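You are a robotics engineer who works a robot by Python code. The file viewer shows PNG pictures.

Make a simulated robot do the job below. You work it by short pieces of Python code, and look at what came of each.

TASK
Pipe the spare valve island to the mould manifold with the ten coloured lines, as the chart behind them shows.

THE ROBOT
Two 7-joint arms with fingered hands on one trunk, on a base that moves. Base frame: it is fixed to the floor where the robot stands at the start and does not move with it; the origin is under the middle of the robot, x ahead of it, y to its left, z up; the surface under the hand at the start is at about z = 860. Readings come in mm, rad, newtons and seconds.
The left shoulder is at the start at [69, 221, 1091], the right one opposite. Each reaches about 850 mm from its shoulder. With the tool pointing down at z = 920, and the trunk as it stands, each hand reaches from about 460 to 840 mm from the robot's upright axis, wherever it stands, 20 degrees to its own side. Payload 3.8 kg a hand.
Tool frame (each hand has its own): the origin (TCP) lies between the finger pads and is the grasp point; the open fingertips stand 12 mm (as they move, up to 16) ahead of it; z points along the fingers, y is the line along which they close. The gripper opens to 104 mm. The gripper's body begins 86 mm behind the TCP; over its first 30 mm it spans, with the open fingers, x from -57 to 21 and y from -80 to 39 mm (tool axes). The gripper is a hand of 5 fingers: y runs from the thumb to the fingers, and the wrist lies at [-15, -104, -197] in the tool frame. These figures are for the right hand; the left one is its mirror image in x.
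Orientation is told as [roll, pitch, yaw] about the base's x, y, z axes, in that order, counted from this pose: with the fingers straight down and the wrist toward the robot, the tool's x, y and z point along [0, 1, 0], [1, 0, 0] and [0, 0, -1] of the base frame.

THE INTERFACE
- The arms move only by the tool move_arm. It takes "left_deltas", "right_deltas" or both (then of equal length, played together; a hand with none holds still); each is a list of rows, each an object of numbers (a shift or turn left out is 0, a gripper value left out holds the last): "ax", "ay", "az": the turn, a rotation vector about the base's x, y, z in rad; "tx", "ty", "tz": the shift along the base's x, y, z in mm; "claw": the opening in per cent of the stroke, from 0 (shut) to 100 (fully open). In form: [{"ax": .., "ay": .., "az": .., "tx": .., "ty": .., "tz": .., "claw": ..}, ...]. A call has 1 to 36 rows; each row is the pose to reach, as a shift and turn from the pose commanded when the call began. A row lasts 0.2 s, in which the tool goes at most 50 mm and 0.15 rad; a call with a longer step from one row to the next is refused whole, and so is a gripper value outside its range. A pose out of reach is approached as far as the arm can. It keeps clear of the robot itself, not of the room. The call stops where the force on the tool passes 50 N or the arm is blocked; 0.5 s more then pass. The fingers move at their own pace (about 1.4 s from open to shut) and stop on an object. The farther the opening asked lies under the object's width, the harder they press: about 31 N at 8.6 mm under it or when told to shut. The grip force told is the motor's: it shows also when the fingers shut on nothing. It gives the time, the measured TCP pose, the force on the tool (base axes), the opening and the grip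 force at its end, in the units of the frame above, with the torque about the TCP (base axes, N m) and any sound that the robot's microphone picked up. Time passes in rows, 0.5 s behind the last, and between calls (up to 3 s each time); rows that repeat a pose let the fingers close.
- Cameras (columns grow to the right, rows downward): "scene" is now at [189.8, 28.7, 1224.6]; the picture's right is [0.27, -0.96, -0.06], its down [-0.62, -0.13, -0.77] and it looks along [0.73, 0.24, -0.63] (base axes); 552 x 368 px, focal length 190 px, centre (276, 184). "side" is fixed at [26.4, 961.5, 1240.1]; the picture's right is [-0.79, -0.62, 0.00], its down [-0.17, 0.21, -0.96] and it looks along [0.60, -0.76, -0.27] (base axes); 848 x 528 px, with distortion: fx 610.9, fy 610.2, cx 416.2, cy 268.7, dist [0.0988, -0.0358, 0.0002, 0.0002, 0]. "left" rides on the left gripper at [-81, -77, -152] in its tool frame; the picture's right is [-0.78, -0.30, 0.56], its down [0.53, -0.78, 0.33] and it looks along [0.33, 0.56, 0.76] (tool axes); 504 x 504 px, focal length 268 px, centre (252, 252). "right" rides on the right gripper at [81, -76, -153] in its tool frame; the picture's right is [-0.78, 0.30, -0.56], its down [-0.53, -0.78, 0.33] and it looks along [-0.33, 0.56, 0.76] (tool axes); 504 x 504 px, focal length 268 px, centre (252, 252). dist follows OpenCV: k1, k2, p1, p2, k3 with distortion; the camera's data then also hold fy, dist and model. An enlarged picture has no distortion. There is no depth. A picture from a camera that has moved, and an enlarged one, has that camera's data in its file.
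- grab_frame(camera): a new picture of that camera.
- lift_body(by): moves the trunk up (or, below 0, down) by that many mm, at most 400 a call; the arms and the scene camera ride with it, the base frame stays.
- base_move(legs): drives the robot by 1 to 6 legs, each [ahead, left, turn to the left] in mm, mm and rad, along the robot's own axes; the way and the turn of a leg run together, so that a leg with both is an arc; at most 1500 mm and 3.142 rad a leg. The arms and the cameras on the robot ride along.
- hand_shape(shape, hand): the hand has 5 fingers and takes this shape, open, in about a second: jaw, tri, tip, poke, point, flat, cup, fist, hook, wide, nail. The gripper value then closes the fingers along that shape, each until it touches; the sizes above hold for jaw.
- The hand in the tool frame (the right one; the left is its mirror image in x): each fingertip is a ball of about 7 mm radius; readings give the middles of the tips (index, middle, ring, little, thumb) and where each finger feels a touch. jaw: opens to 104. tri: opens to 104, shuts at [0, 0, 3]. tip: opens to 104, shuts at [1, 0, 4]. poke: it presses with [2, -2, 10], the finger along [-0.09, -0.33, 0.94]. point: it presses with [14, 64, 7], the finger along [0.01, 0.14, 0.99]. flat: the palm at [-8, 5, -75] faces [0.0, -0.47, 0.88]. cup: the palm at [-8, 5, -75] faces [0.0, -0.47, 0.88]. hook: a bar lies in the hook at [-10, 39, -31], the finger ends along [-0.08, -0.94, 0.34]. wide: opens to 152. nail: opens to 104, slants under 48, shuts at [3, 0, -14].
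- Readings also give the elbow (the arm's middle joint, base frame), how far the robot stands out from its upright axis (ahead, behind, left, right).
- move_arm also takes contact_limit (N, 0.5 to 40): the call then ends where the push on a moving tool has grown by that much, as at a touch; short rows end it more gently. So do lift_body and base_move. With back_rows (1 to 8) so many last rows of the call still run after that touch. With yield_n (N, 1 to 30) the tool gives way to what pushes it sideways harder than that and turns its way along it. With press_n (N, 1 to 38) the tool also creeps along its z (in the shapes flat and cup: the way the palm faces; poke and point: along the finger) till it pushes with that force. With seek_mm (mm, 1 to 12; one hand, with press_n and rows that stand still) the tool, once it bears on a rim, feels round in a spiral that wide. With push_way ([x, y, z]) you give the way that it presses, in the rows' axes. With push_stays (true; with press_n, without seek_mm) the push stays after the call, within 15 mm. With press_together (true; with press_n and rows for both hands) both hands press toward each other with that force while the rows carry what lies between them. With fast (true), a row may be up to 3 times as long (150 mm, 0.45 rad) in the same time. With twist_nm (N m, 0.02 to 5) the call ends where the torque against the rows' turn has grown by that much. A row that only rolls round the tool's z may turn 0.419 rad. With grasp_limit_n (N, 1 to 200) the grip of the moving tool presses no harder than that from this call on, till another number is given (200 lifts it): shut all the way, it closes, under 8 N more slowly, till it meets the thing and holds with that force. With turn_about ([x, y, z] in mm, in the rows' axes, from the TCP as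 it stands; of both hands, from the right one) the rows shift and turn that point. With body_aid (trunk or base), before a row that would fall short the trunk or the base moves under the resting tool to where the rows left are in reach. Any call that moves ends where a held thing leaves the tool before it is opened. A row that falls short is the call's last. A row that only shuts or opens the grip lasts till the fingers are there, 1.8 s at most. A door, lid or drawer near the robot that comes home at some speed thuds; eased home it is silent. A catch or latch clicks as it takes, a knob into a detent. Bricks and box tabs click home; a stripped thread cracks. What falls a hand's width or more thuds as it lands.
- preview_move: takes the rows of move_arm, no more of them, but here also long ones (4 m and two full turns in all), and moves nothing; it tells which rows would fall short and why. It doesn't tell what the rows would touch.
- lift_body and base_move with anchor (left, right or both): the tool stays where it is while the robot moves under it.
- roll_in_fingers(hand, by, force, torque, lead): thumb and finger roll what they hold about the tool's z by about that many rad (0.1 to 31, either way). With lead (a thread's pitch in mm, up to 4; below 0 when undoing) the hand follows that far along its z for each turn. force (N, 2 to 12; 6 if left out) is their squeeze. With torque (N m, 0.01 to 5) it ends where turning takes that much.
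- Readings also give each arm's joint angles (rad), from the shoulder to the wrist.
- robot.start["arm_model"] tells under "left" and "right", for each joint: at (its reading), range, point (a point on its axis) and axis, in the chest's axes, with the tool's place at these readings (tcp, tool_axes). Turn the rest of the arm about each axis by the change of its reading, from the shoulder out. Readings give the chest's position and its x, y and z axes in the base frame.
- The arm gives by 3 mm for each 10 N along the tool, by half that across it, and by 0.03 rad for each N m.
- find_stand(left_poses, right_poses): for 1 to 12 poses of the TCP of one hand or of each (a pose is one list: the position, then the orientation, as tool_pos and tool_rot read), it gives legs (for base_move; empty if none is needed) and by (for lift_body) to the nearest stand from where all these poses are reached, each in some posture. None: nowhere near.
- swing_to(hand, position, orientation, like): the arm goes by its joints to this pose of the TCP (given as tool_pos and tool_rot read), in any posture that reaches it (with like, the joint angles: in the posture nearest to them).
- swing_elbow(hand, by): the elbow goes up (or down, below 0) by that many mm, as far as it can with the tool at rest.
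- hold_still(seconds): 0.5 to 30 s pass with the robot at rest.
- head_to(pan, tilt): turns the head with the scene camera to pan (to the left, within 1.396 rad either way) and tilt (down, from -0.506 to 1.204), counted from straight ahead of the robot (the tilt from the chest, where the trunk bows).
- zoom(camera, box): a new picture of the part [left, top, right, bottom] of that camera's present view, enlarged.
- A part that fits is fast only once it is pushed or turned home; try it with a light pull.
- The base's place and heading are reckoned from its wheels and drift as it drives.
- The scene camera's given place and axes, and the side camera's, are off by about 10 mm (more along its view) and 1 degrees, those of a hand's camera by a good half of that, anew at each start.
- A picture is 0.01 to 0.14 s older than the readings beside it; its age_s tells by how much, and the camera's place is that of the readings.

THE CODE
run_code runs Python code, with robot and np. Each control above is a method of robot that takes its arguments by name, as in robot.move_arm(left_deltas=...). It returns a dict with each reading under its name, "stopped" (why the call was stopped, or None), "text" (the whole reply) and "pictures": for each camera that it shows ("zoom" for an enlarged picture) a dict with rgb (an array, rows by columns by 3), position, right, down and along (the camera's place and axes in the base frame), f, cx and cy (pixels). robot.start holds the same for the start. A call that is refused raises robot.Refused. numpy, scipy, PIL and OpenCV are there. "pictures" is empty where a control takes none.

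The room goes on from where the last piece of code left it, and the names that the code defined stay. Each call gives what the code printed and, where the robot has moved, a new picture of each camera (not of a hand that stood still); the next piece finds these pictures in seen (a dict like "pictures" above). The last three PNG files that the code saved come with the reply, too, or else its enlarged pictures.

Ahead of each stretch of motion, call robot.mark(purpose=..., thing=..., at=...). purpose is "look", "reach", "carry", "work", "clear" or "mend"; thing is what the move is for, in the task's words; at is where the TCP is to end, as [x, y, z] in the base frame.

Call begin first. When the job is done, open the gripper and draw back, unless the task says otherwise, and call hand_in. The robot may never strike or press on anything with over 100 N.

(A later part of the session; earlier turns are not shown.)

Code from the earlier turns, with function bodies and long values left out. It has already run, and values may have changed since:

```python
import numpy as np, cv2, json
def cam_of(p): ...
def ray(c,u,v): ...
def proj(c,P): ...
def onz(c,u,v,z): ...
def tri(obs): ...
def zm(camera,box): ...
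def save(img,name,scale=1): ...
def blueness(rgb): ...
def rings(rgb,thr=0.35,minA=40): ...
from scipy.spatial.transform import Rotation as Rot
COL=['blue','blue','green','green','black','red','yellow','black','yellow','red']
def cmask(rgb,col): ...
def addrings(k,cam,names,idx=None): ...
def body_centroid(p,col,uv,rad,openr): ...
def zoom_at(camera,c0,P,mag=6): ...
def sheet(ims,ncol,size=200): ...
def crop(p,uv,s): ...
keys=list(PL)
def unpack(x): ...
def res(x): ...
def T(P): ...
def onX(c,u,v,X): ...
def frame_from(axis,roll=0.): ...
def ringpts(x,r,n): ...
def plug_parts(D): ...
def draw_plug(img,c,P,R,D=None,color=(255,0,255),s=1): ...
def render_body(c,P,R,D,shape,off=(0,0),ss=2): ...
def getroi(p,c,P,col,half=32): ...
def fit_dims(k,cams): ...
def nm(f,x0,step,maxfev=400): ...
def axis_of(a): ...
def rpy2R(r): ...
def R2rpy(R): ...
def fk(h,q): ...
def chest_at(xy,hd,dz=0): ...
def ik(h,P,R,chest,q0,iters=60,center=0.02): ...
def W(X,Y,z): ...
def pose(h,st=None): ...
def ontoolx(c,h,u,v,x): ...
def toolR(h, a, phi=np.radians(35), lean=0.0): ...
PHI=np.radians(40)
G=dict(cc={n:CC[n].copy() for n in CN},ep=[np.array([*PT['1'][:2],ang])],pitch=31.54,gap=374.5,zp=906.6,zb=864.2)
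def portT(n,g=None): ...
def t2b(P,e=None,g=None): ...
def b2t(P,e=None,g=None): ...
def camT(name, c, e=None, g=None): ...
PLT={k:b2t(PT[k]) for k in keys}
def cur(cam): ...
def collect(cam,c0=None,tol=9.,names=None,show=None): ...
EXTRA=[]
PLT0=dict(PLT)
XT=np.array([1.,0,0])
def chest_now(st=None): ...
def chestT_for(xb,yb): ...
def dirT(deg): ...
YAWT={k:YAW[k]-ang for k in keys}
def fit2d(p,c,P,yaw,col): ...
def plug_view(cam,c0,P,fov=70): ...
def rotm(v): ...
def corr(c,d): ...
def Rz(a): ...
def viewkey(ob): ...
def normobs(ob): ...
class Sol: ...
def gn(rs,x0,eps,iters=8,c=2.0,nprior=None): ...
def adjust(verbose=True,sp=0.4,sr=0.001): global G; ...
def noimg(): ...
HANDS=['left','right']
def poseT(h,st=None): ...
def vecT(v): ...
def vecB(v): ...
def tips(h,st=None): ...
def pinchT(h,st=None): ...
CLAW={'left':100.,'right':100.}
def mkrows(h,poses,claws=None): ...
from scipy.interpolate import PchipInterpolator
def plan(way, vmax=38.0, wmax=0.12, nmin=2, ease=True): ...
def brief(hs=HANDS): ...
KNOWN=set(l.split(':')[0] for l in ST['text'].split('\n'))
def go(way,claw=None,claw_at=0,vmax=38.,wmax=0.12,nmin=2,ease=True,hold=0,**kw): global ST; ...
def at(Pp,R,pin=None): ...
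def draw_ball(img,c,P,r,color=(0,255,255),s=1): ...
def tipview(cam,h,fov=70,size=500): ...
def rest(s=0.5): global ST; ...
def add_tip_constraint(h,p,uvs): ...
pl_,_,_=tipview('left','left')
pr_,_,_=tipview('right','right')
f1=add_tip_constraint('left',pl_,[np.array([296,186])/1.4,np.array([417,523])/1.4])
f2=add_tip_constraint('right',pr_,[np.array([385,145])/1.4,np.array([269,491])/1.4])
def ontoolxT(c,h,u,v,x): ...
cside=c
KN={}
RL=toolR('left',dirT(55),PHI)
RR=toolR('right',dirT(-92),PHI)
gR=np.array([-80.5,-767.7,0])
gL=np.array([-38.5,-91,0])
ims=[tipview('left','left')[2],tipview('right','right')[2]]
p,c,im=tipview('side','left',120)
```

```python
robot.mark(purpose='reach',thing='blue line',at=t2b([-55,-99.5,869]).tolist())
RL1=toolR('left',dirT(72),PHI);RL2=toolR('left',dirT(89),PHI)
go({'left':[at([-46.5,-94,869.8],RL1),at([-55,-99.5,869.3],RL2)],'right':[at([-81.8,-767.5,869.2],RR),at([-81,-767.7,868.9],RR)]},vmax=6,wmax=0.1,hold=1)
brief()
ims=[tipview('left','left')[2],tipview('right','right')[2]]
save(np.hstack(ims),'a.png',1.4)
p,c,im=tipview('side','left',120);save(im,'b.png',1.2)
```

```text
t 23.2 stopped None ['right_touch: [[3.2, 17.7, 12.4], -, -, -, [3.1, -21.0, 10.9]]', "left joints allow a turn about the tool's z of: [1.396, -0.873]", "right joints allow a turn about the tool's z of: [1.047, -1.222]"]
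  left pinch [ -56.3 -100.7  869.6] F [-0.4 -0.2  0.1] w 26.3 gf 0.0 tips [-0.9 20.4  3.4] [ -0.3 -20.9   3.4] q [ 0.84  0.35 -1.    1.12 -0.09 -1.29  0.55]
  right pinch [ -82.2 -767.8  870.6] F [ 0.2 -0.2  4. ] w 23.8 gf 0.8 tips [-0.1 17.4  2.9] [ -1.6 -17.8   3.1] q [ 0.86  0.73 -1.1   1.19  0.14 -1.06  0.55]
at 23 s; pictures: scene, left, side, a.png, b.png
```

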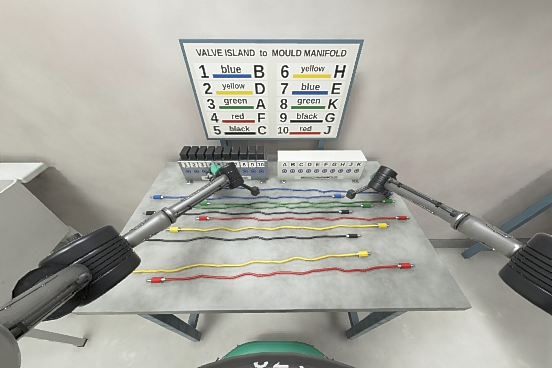

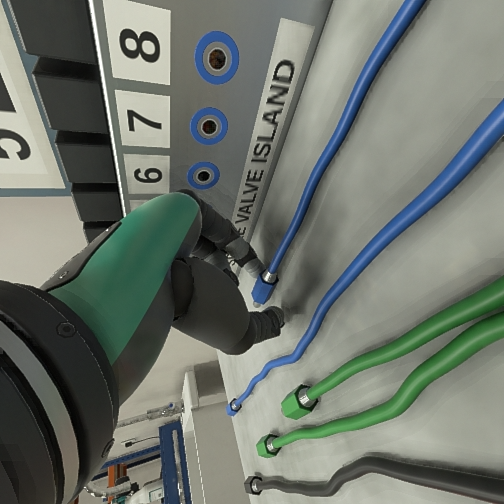

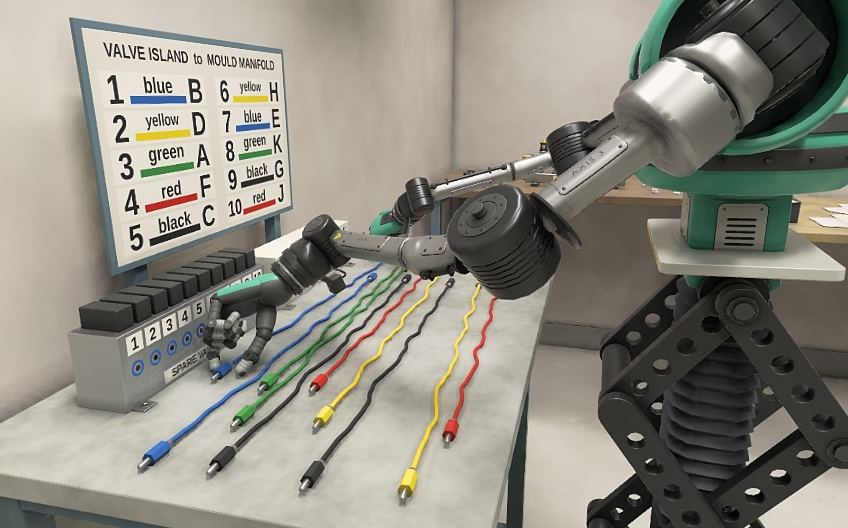

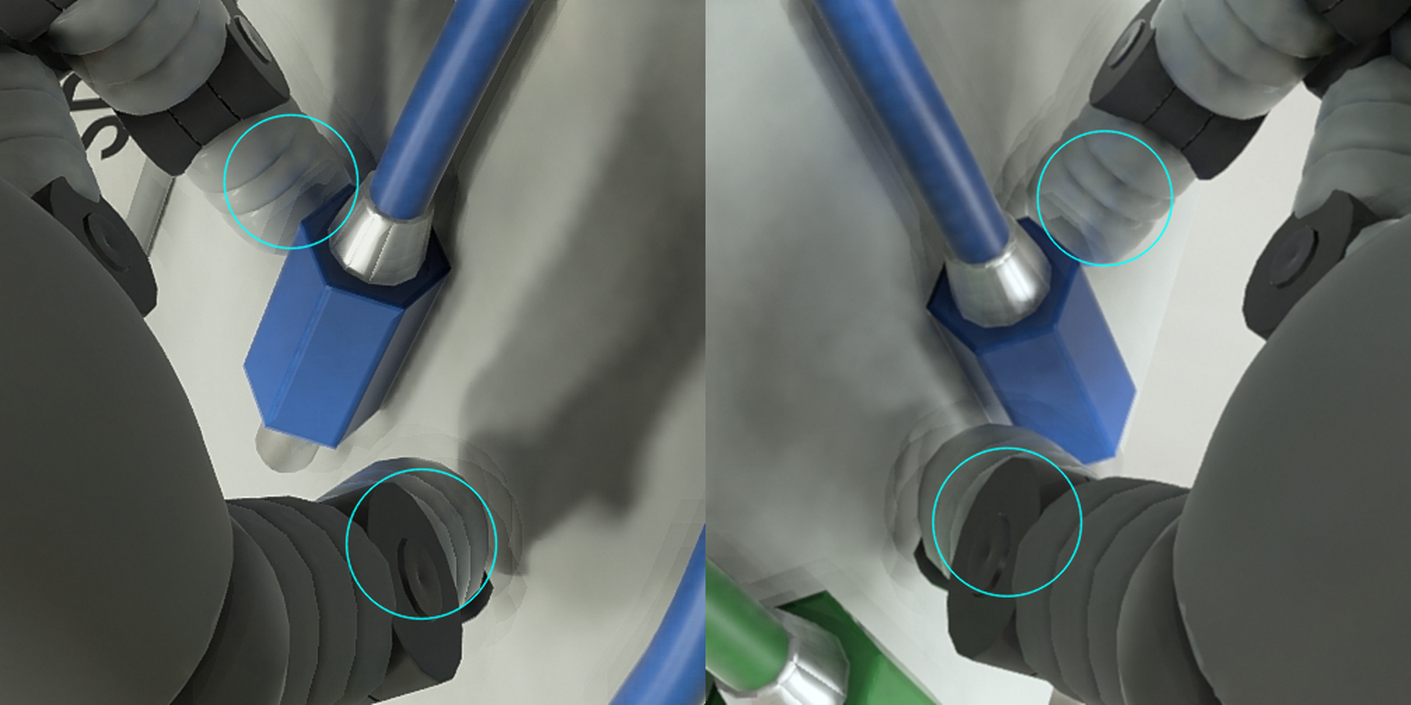

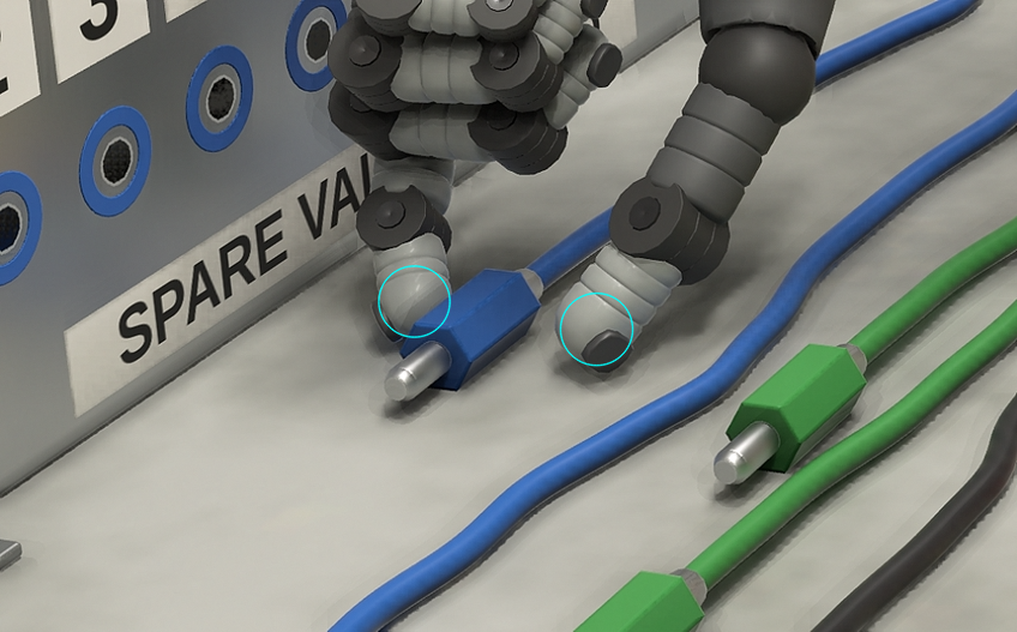

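```python
def rows_same(d,n,claw=None):
    b=vecB(d);r=dict(tx=float(b[0]),ty=float(b[1]),tz=float(b[2]))
    if claw is not None: r['claw']=float(claw)
    return [dict(r) for i in range(n)]
ST=robot.move_arm(left_deltas=rows_same([0.5,0.5,-1.0],5,0),right_deltas=rows_same([0,0,0.3],5,0),grasp_limit_n=12)
brief()
def look2(side=True):
    ims=[tipview('left','left')[2],tipview('right','right')[2]]
    save(np.hstack(ims),'a.png',1.4)
    if side: p,c,im=tipview('side','left',100);save(im,'b.png',1.2)
look2()
```

```text
t 24.7 stopped None ['left_mean force: [0.23, 0.16, 1.05]', 'left_touch: [[-2.4, 6.4, 5.6], -, -, -, [-3.0, -10.3, 4.6]]', 'right_mean force: [0.29, 0.14, 4.03]', 'right_touch: [[1.3, 7.0, 4.1], -, -, -, [1.6, -6.6, 3.3]]', "left joints allow a turn about the tool's z of: [1.222, -0.873]", "right joints allow a turn about the tool's z of: [1.047, -1.222]"]
  left pinch [ -56.6 -100.2  870.3] F [0.8 0.1 3.3] w 9.5 gf 12.4 tips [-1.4 10.5  3.3] [  0.  -13.8   2.8] q [ 0.84  0.35 -1.    1.11 -0.09 -1.28  0.55]
  right pinch [ -81.3 -767.1  870.6] F [-0.5  0.   3.4] w 14.5 gf 12.6 tips [ 0.8 11.4  3.5] [ -1.1 -10.    2.2] q [ 0.86  0.73 -1.1   1.19  0.14 -1.06  0.55]
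at 25 s; pictures: scene, right, left, side, a.png, b.png
```

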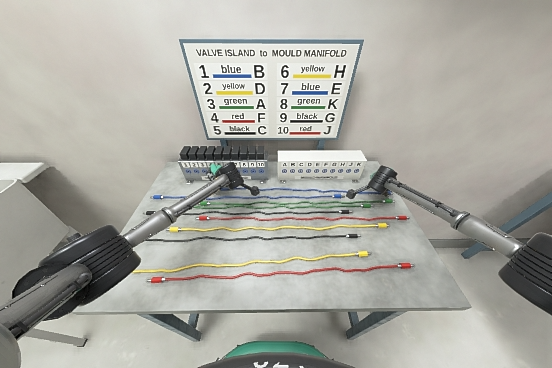

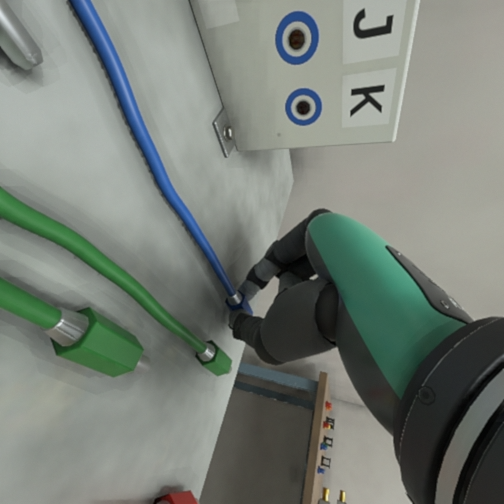

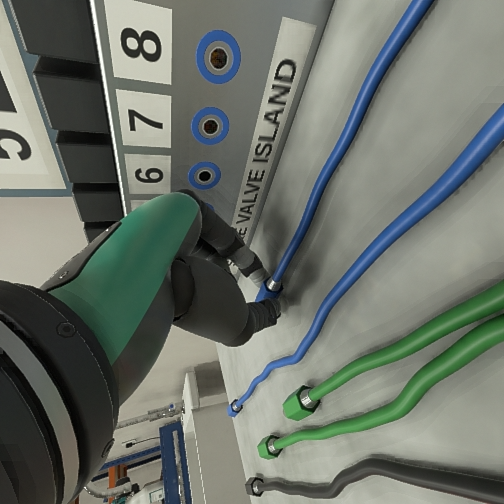

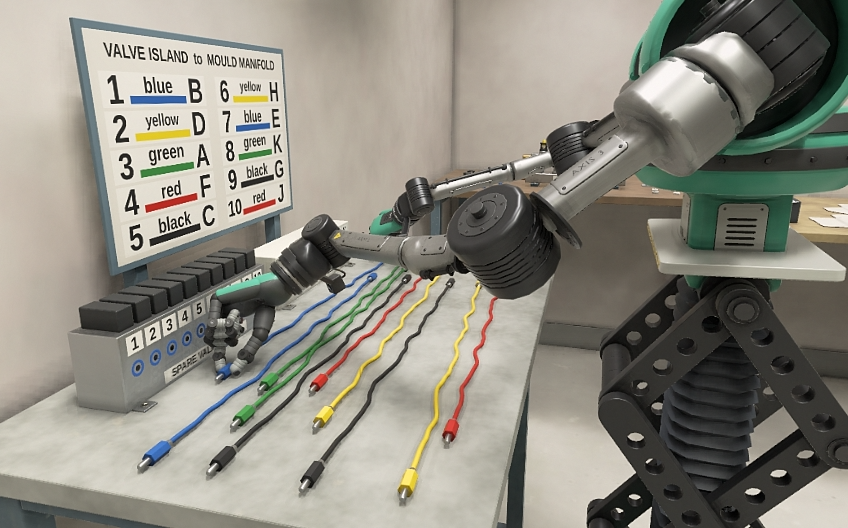

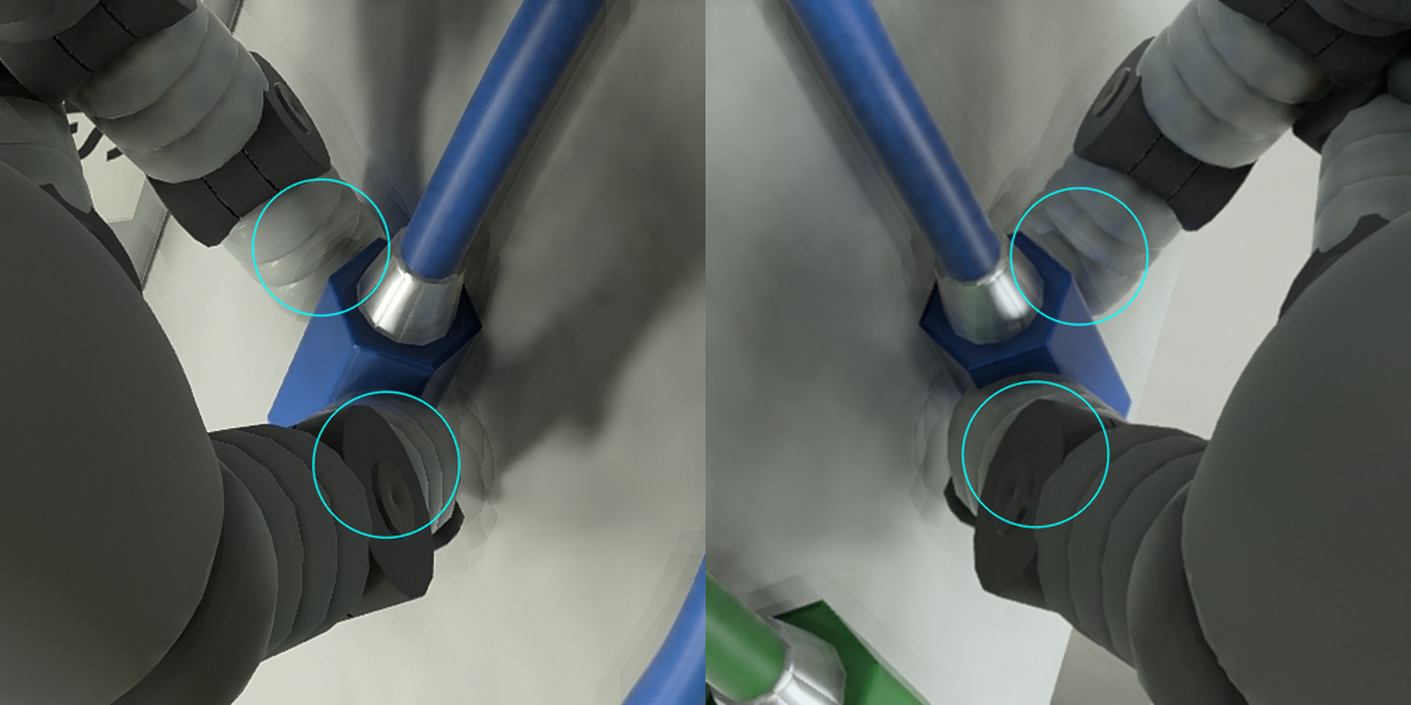

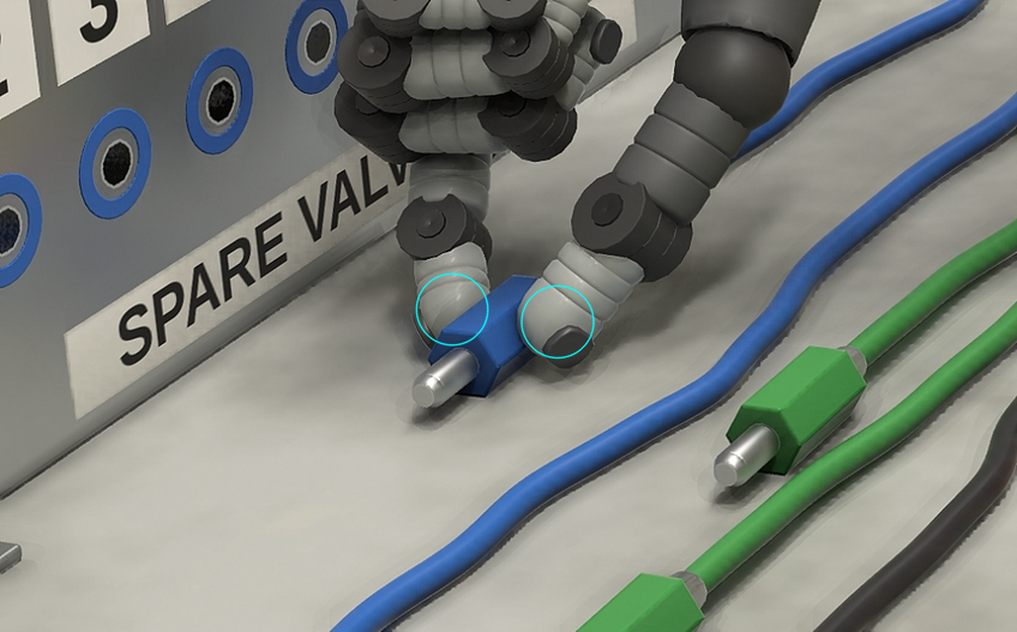

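```python
robot.mark(purpose='carry',thing='blue line',at=t2b(portT('7')-20*XT).tolist())
PL_,RL_=poseT('left');PR_,RR_=poseT('right')
go({'left':[(PL_+[-4,-1,25],RL_)],'right':[(PR_+[0,1,25],RR_)]},vmax=7)
brief();look2()
```

```text
t 26.2 stopped stopped in row 5 (left hand): the held thing left the tool; the commanded pose is now the measured one ["left joints allow a turn about the tool's z of: [1.396, -0.873]", "right joints allow a turn about the tool's z of: [1.222, -1.222]", 'stopped in row 5 (left hand): the held thing left the tool; the commanded pose is now the measured one']
  left pinch [ -58.6 -100.1  885.4] F [ 0.4  0.7 -0.6] w 0.1 gf 6.4 tips [-1.   4.3  4. ] [ 0.1 -7.3  4.2] q [ 0.84  0.37 -0.98  1.19 -0.08 -1.33  0.52]
  right pinch [ -79.5 -766.8  884.3] F [0.2 0.4 0.2] w 0.0 gf 7.4 tips [2.4 6.5 4.9] [ 0.3 -6.5  3.2] q [ 0.89  0.76 -1.11  1.24  0.18 -1.1   0.53]
at 26 s; pictures: scene, right, left, side, a.png, b.png
```

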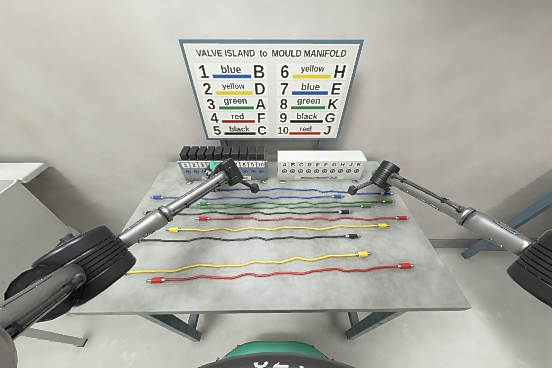

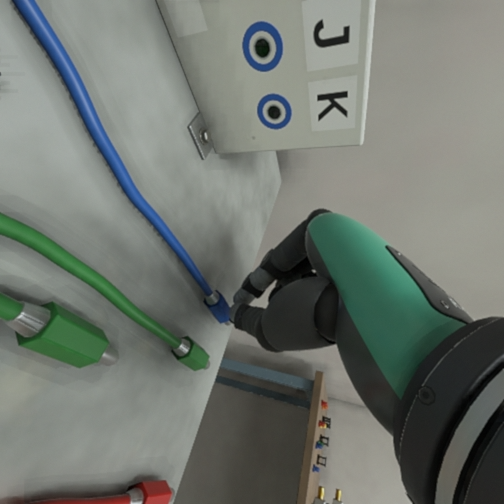

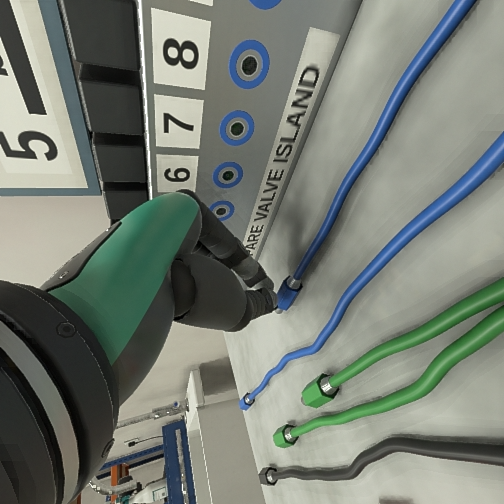

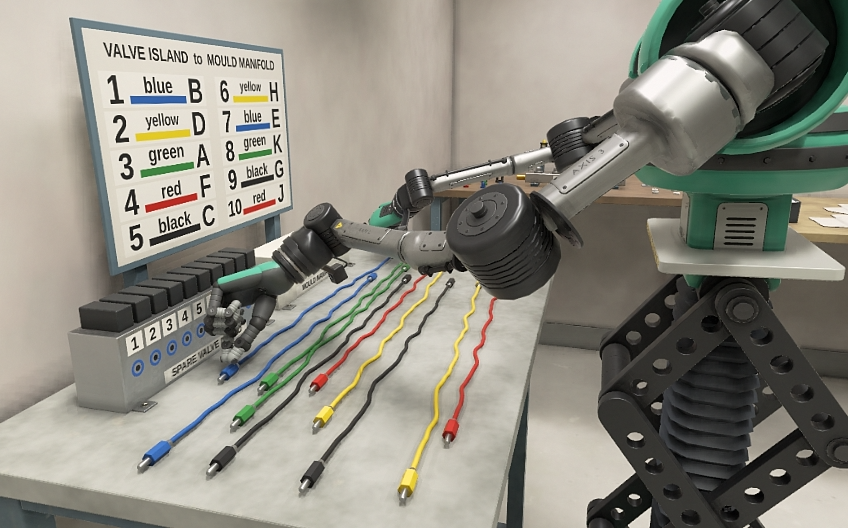

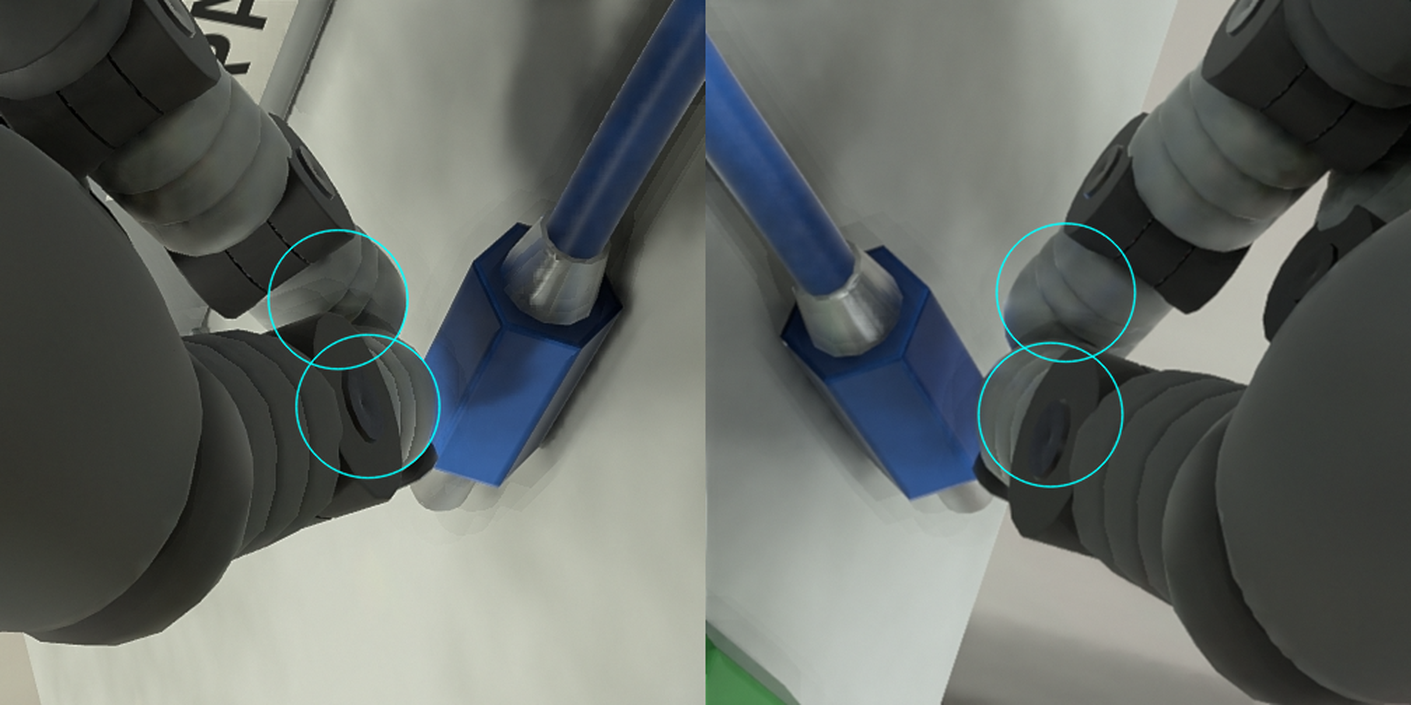

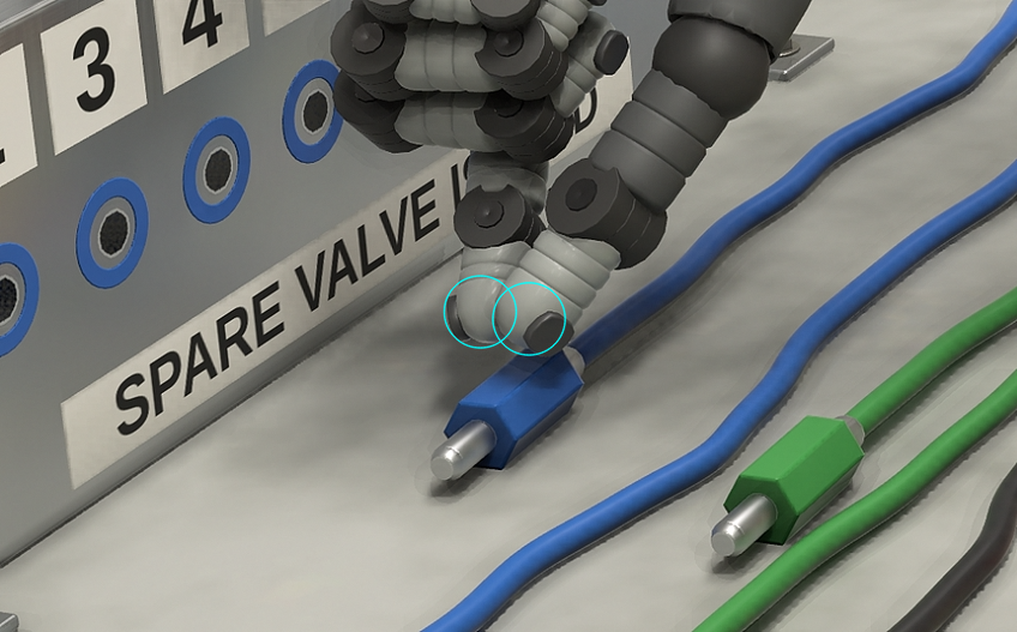

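```python
robot.mark(purpose='mend',thing='blue line',at=t2b([-85,-100,900]).tolist())
go({'left':[at([-88,-100,900],RL2)],'right':[at([-84,-767,900],RR)]},vmax=16)
ST=robot.hand_shape(shape='nail',hand='left')
ST=robot.hand_shape(shape='nail',hand='right')
brief()
ST=robot.move_arm(left_deltas=rows_same([0,0,0],8,25),right_deltas=rows_same([0,0,0],8,25))
brief();print(ST['left_fingertips'])
look2(False)
p,c,im=tipview('side','left',130);save(im,'b.png',1.5);cside=c
```

```text
t 29.6 stopped None []
  left pinch [ -92.1 -100.3  901.5] F [0.4 0.1 0.4] w 94.9 gf 0.0 tips [ 0.3 54.9  2.5] [  0.4 -59.5   2. ] q [ 0.78  0.45 -0.96  1.38 -0.07 -1.44  0.52]
  right pinch [ -83.  -767.1  900.4] F [ 0.7 -0.4 -0.4] w 90.7 gf 0.1 tips [-0.7 58.2  2.3] [  0.5 -54.7   3.1] q [ 0.9   0.79 -1.1   1.3   0.19 -1.13  0.52]
t 33.0 stopped None ['left_mean force: [-0.05, 0.05, 0.03]', 'right_mean force: [0.03, -0.1, -0.04]', "left joints allow a turn about the tool's z of: [1.745, -1.222]", "right joints allow a turn about the tool's z of: [1.396, -1.396]"]
  left pinch [ -90.5 -113.9  911.7] F [-0.1 -0.6  0. ] w 26.8 gf 0.0 tips [ -3.8  19.7 -13.6] [ -3.1 -20.8 -15. ] q [ 0.78  0.45 -0.96  1.38 -0.07 -1.44  0.52]
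  right pinch [ -84.7 -754.4  911.6] F [ 0.6  0.6 -0.2] w 25.7 gf 0.0 tips [  2.9  20.2 -12.7] [  1.9 -21.  -15.4] q [ 0.9   0.79 -1.1   1.3   0.19 -1.13  0.52]
[[-3.8, 19.7, -13.6], [8.4, -3.4, -47.1], [24.9, -7.5, -54.5], [36.5, -8.2, -61.0], [-3.1, -20.8, -15.0]]
at 33 s; pictures: scene, right, left, side, a.png, b.png
```

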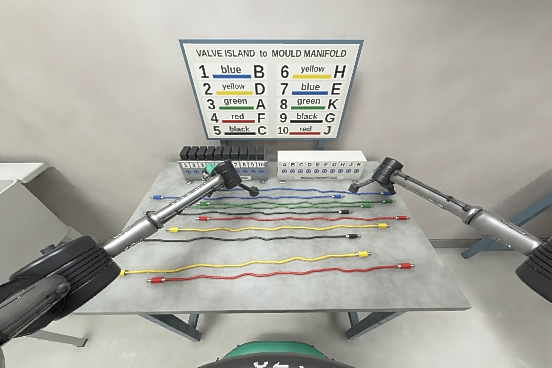

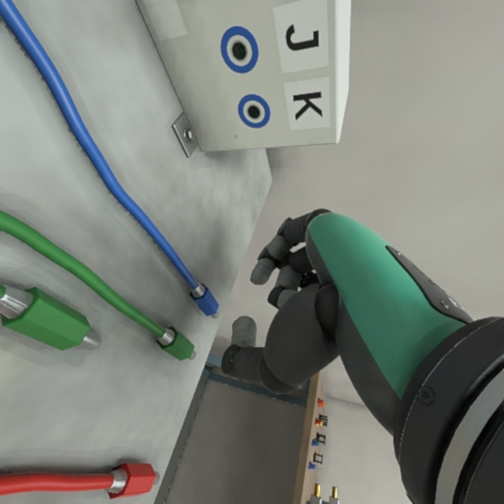

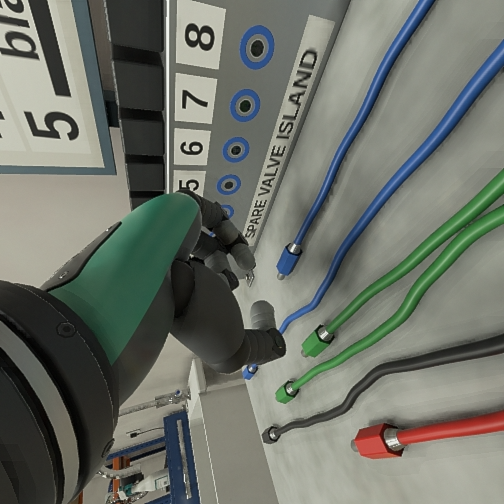

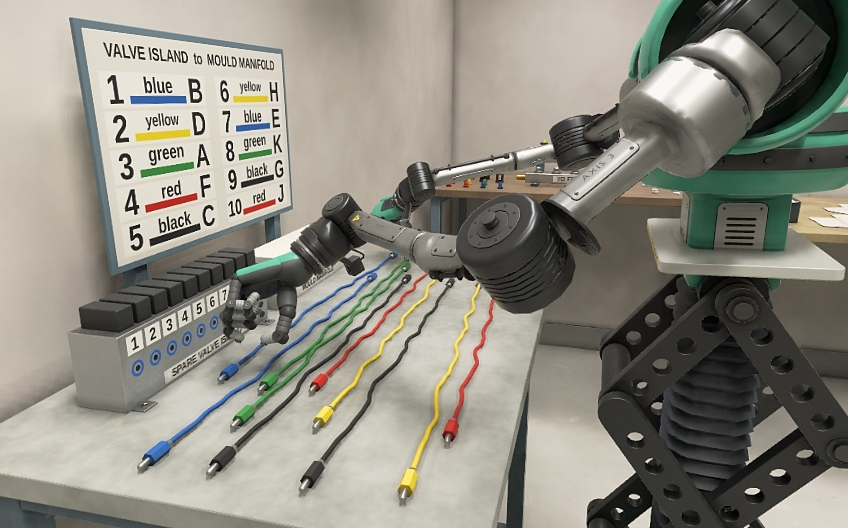

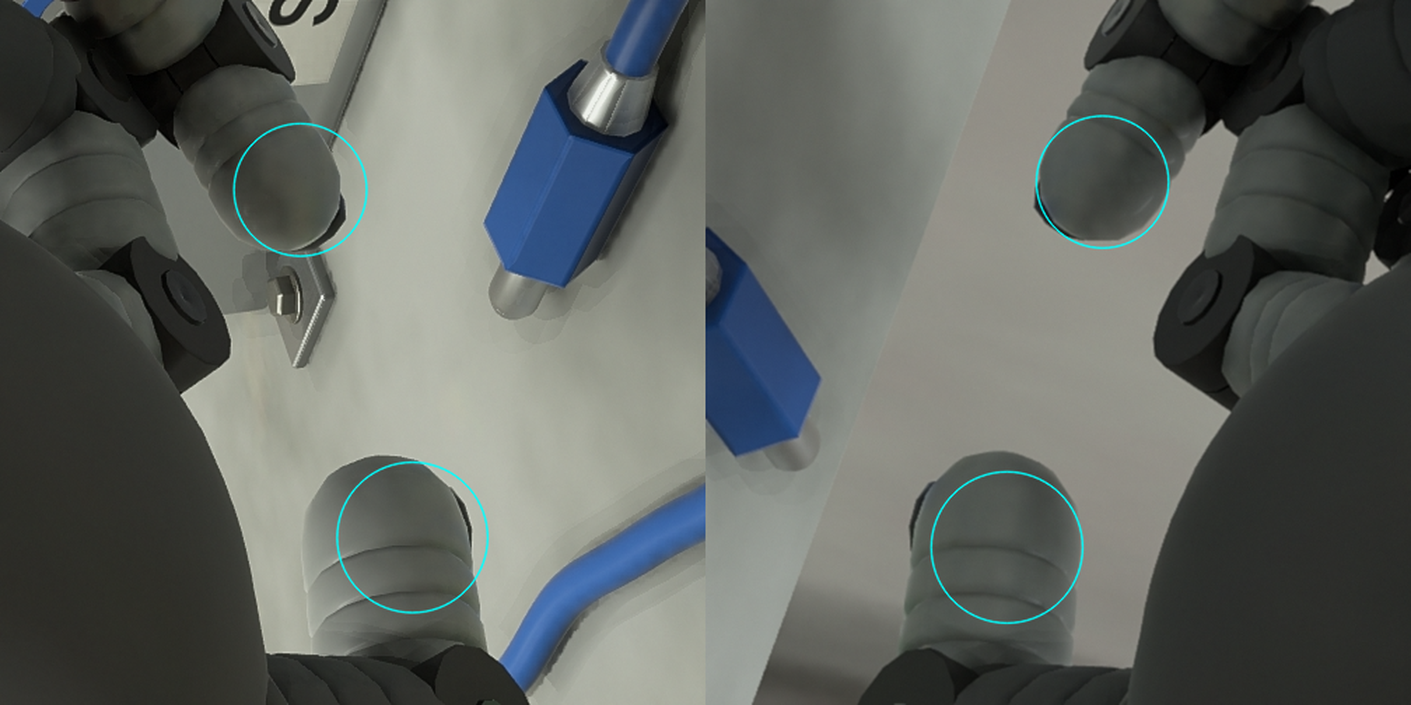

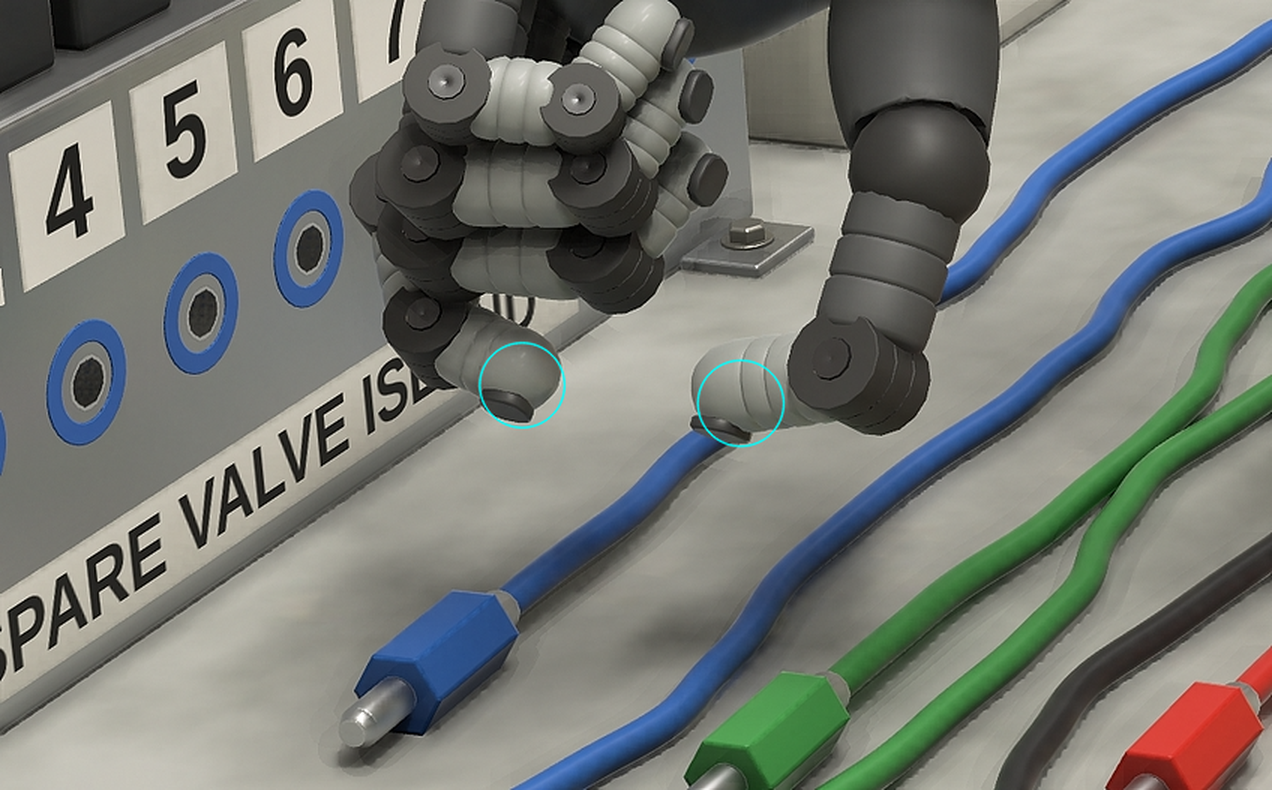

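```python
for n,u,v,x in [('index DIP',421,313,4),('thumb IP',833,358,6),('thumb tip',738,388,-3),('index tip',520,375,-3)]:
    print(n,ontoolxT(cside,'left',u/1.5,v/1.5,x))
ST=robot.hand_shape(shape='tip',hand='left')
ST=robot.hand_shape(shape='tip',hand='right')
G['zb']=866.8
def locate(k,cams,P=None,yaw=None,show=True,minq=0.8):
    P=np.array(PLT[k] if P is None else P,float);yaw=YAWT[k] if yaw is None else yaw;out=[]
    for cam in cams:
        v=plug_view(cam,cam_of(cur(cam)),P)
        if v is None: continue
        f=fit2d(v[0],v[1],P,yaw,COL[k[0]])
        if f:
            out.append((cam,v[1],f[0],f[1],f[2]))
            if show: print('  ',k,cam,np.round(onz(v[1],*f[0],867.5),1),round(np.degrees(f[1]),1),round(f[2],2))
    good=[o for o in out if o[4]>minq]
    if len(good)>1 and show: print('   tri',np.round(tri([(o[1],*o[2]) for o in good]),1))
    return out
PLT={k:PLT0[k].copy() for k in keys}
locate((0,'L'),['side','left'],[-58,-98,867.5],np.radians(90));locate((0,'R'),['scene','right'])
noimg()
```

```text
index DIP [  4.   37.2 -21.6]
thumb IP [  6.  -39.8 -22. ]
thumb tip [ -3.  -19.5 -17.5]
index tip [ -3.   20.2 -15.1]
   (0, 'L') side [-60.7 -97.3 867.5] 92.9 0.9
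   (0, 'L') left [-60.3 -96.3 867.5] 91.2 0.89
   tri [-60.8 -96.9 867.8]
   (0, 'R') scene [ -83.2 -768.1  867.5] -89.7 0.68
   (0, 'R') right [ -84.4 -767.3  867.5] -92.4 0.94
at 36 s; pictures: scene, right, left, side, a.png
```

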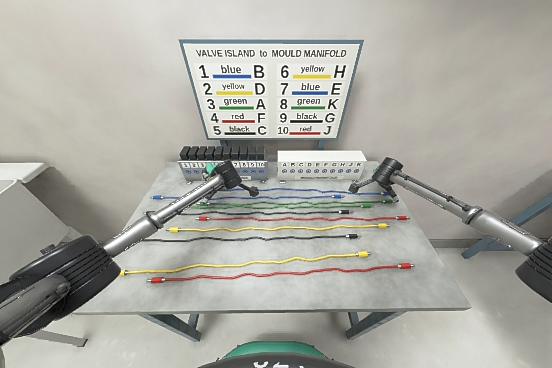

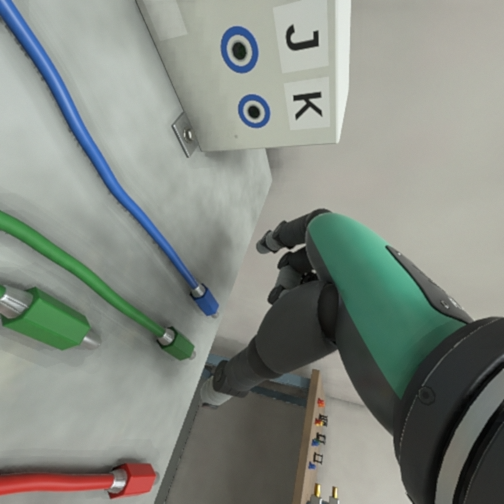

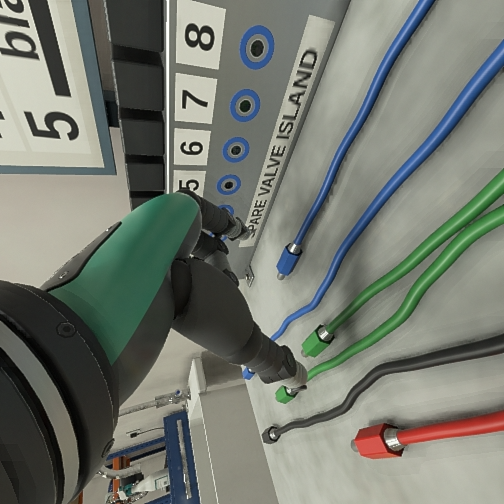

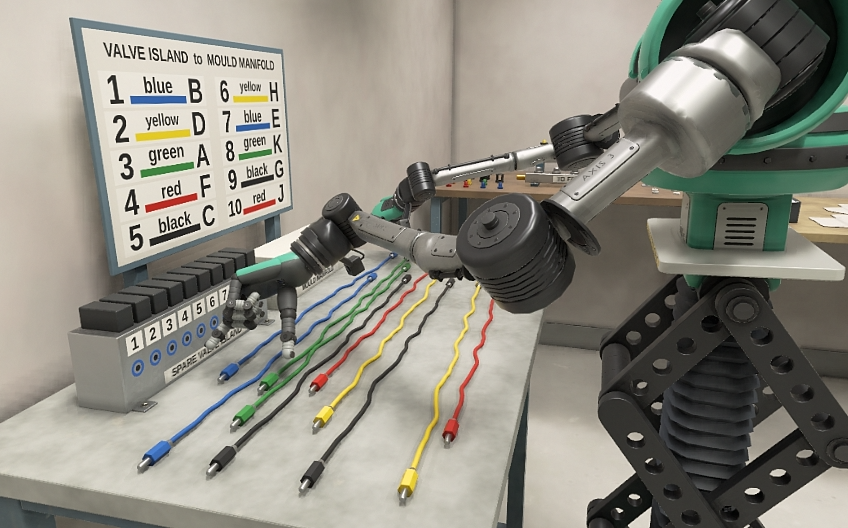

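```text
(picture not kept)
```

```python
PHI=np.radians(48)
PIN=np.array([0.,-0.3,3.6])
CMD={h:poseT(h) for h in HANDS}
def mkrows(h,poses,claws=None):
    P0,Rr=CMD[h];rows=[]
    for i,(P,R) in enumerate(poses):
        d=vecB(P-P0);w=vecB(Rot.from_matrix(R@Rr.T).as_rotvec())
        row=dict(tx=float(d[0]),ty=float(d[1]),tz=float(d[2]),ax=float(w[0]),ay=float(w[1]),az=float(w[2]))
        if claws is not None and claws[i] is not None: row['claw']=float(claws[i])
        rows.append(row)
    return rows
def plan(way,vmax=38.,wmax=0.12,nmin=2,ease=True):
    hs=list(way);pts={h:[CMD[h]]+list(way[h]) for h in hs};n=len(pts[hs[0]])
    vm=np.broadcast_to(vmax,n-1)
    seg=[max(max(np.linalg.norm(pts[h][i+1][0]-pts[h][i][0])/vm[i],Rot.from_matrix(pts[h][i+1][1]@pts[h][i][1].T).magnitude()/wmax) for h in hs) for i in range(n-1)]
    s=np.r_[0,np.cumsum(np.maximum(seg,0.3))];fs={}
    for h in hs:
        Rr=pts[h][0][1];Y=np.array([np.r_[P,Rot.from_matrix(R@Rr.T).as_rotvec()] for P,R in pts[h]])
        fs[h]=(PchipInterpolator(s,Y),Rr)
    N=max(nmin,int(np.ceil(s[-1]))+(1 if ease else 0))
    while True:
        v=np.ones(N)
        if ease and N>=3: v[0]=0.55;v[-1]=0.45
        u=np.cumsum(v)/v.sum()*s[-1];out={};ok=True
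        for h in hs:
            f,Rr=fs[h];Y=f(np.r_[0,u]);out[h]=[(y[:3],Rot.from_rotvec(y[3:]).as_matrix()@Rr) for y in Y[1:]]
            D=np.diff(Y,axis=0)
            if np.linalg.norm(D[:,:3],axis=1).max()>48 or np.linalg.norm(D[:,3:],axis=1).max()>0.145: ok=False
        if ok: return out
        N+=1
def go(way,claw=None,claw_at=0,vmax=38.,wmax=0.12,nmin=2,ease=True,hold=0,**kw):
    global ST
    pl=plan(way,vmax,wmax,nmin,ease);args={}
    for h in pl:
        ps=pl[h]+[pl[h][-1]]*hold;cl=None
        if claw and h in claw: cl=[claw[h] if i>=claw_at else None for i in range(len(ps))];CLAW[h]=claw[h]
        args[h+'_deltas']=mkrows(h,ps,cl)
    ST=robot.move_arm(**args,**kw)
    for h in pl: CMD[h]=poseT(h) if (ST['stopped'] or 'press_n' in kw) else pl[h][-1]
    return ST
def brief(hs=HANDS):
    print('t',ST['time'],'stopped',ST['stopped'],[l for l in ST['text'].split('\n') if not l.split(':')[0] in KNOWN and 'joints allow' not in l])
    for h in hs:
        P,R=poseT(h);a,b=tips(h)
        print(' ',h,'pinch',np.round(P+R@PIN,1),'err',np.round(P-CMD[h][0],1),'F',np.round(vecT(ST[h+'_wrist_force']),1),'w',ST[h+'_grip_width'],'gf',ST[h+'_gripper_force'],'tips',a,b,'q',np.round(ST[h+'_joint angles'],2))
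RL=toolR('left',dirT(92),PHI);RR=toolR('right',dirT(-92),PHI)
gL=np.array([-60.6,-98.5,0]);gR=np.array([-84,-766,0])
robot.mark(purpose='mend',thing='blue line',at=t2b(gL+[0,0,869]).tolist())
go({'left':[at([-84,-100,897],toolR('left',dirT(90),np.radians(44))),at(gL+[-2,0,887],RL),at(gL+[0,0,881],RL)],'right':[at(gR+[0,0,897],toolR('right',dirT(-92),np.radians(44))),at(gR+[0,0,887],RR),at(gR+[0,0,881],RR)]},claw={'left':23,'right':23},vmax=[1.3,8,4],grasp_limit_n=5)
brief()
go({'left':[at(gL+[0,0,869],RL)],'right':[at(gR+[0,0,869],RR)]},vmax=4,hold=1)
brief();look2()
```

```text
t 38.6 stopped None []
  left pinch [-57.6 -98.8 882.4] err [ 3.  -0.3  1.4] F [-0.5 -0.2  0.3] w 25.5 gf 0.1 tips [ 0.2 18.1  4.2] [  0.4 -20.2   2.5] q [ 0.87  0.27 -1.03  1.03 -0.19 -1.39  0.55]
  right pinch [ -84.  -764.4  881.2] err [0.  1.6 0.2] F [-0.8 -0.4  0.7] w 23.4 gf 0.0 tips [-0.5 19.2  4. ] [ -0.2 -19.3   3. ] q [ 0.89  0.7  -1.16  1.21  0.04 -1.17  0.56]
t 39.9 stopped None []
  left pinch [-58.2 -97.  870.5] err [2.4 1.5 1.5] F [ 0.5 -0.2  0.6] w 25.5 gf 0.0 tips [ 0.2 18.1  4.2] [  0.4 -20.2   2.5] q [ 0.87  0.25 -1.04  0.99 -0.2  -1.36  0.57]
  right pinch [ -84.  -764.9  869.6] err [0.  1.1 0.6] F [-0.1  0.   0. ] w 23.4 gf 0.0 tips [-0.5 19.2  4. ] [ -0.2 -19.3   3. ] q [ 0.88  0.68 -1.16  1.17  0.02 -1.14  0.58]
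at 40 s; pictures: scene, right, left, side, a.png, b.png
```

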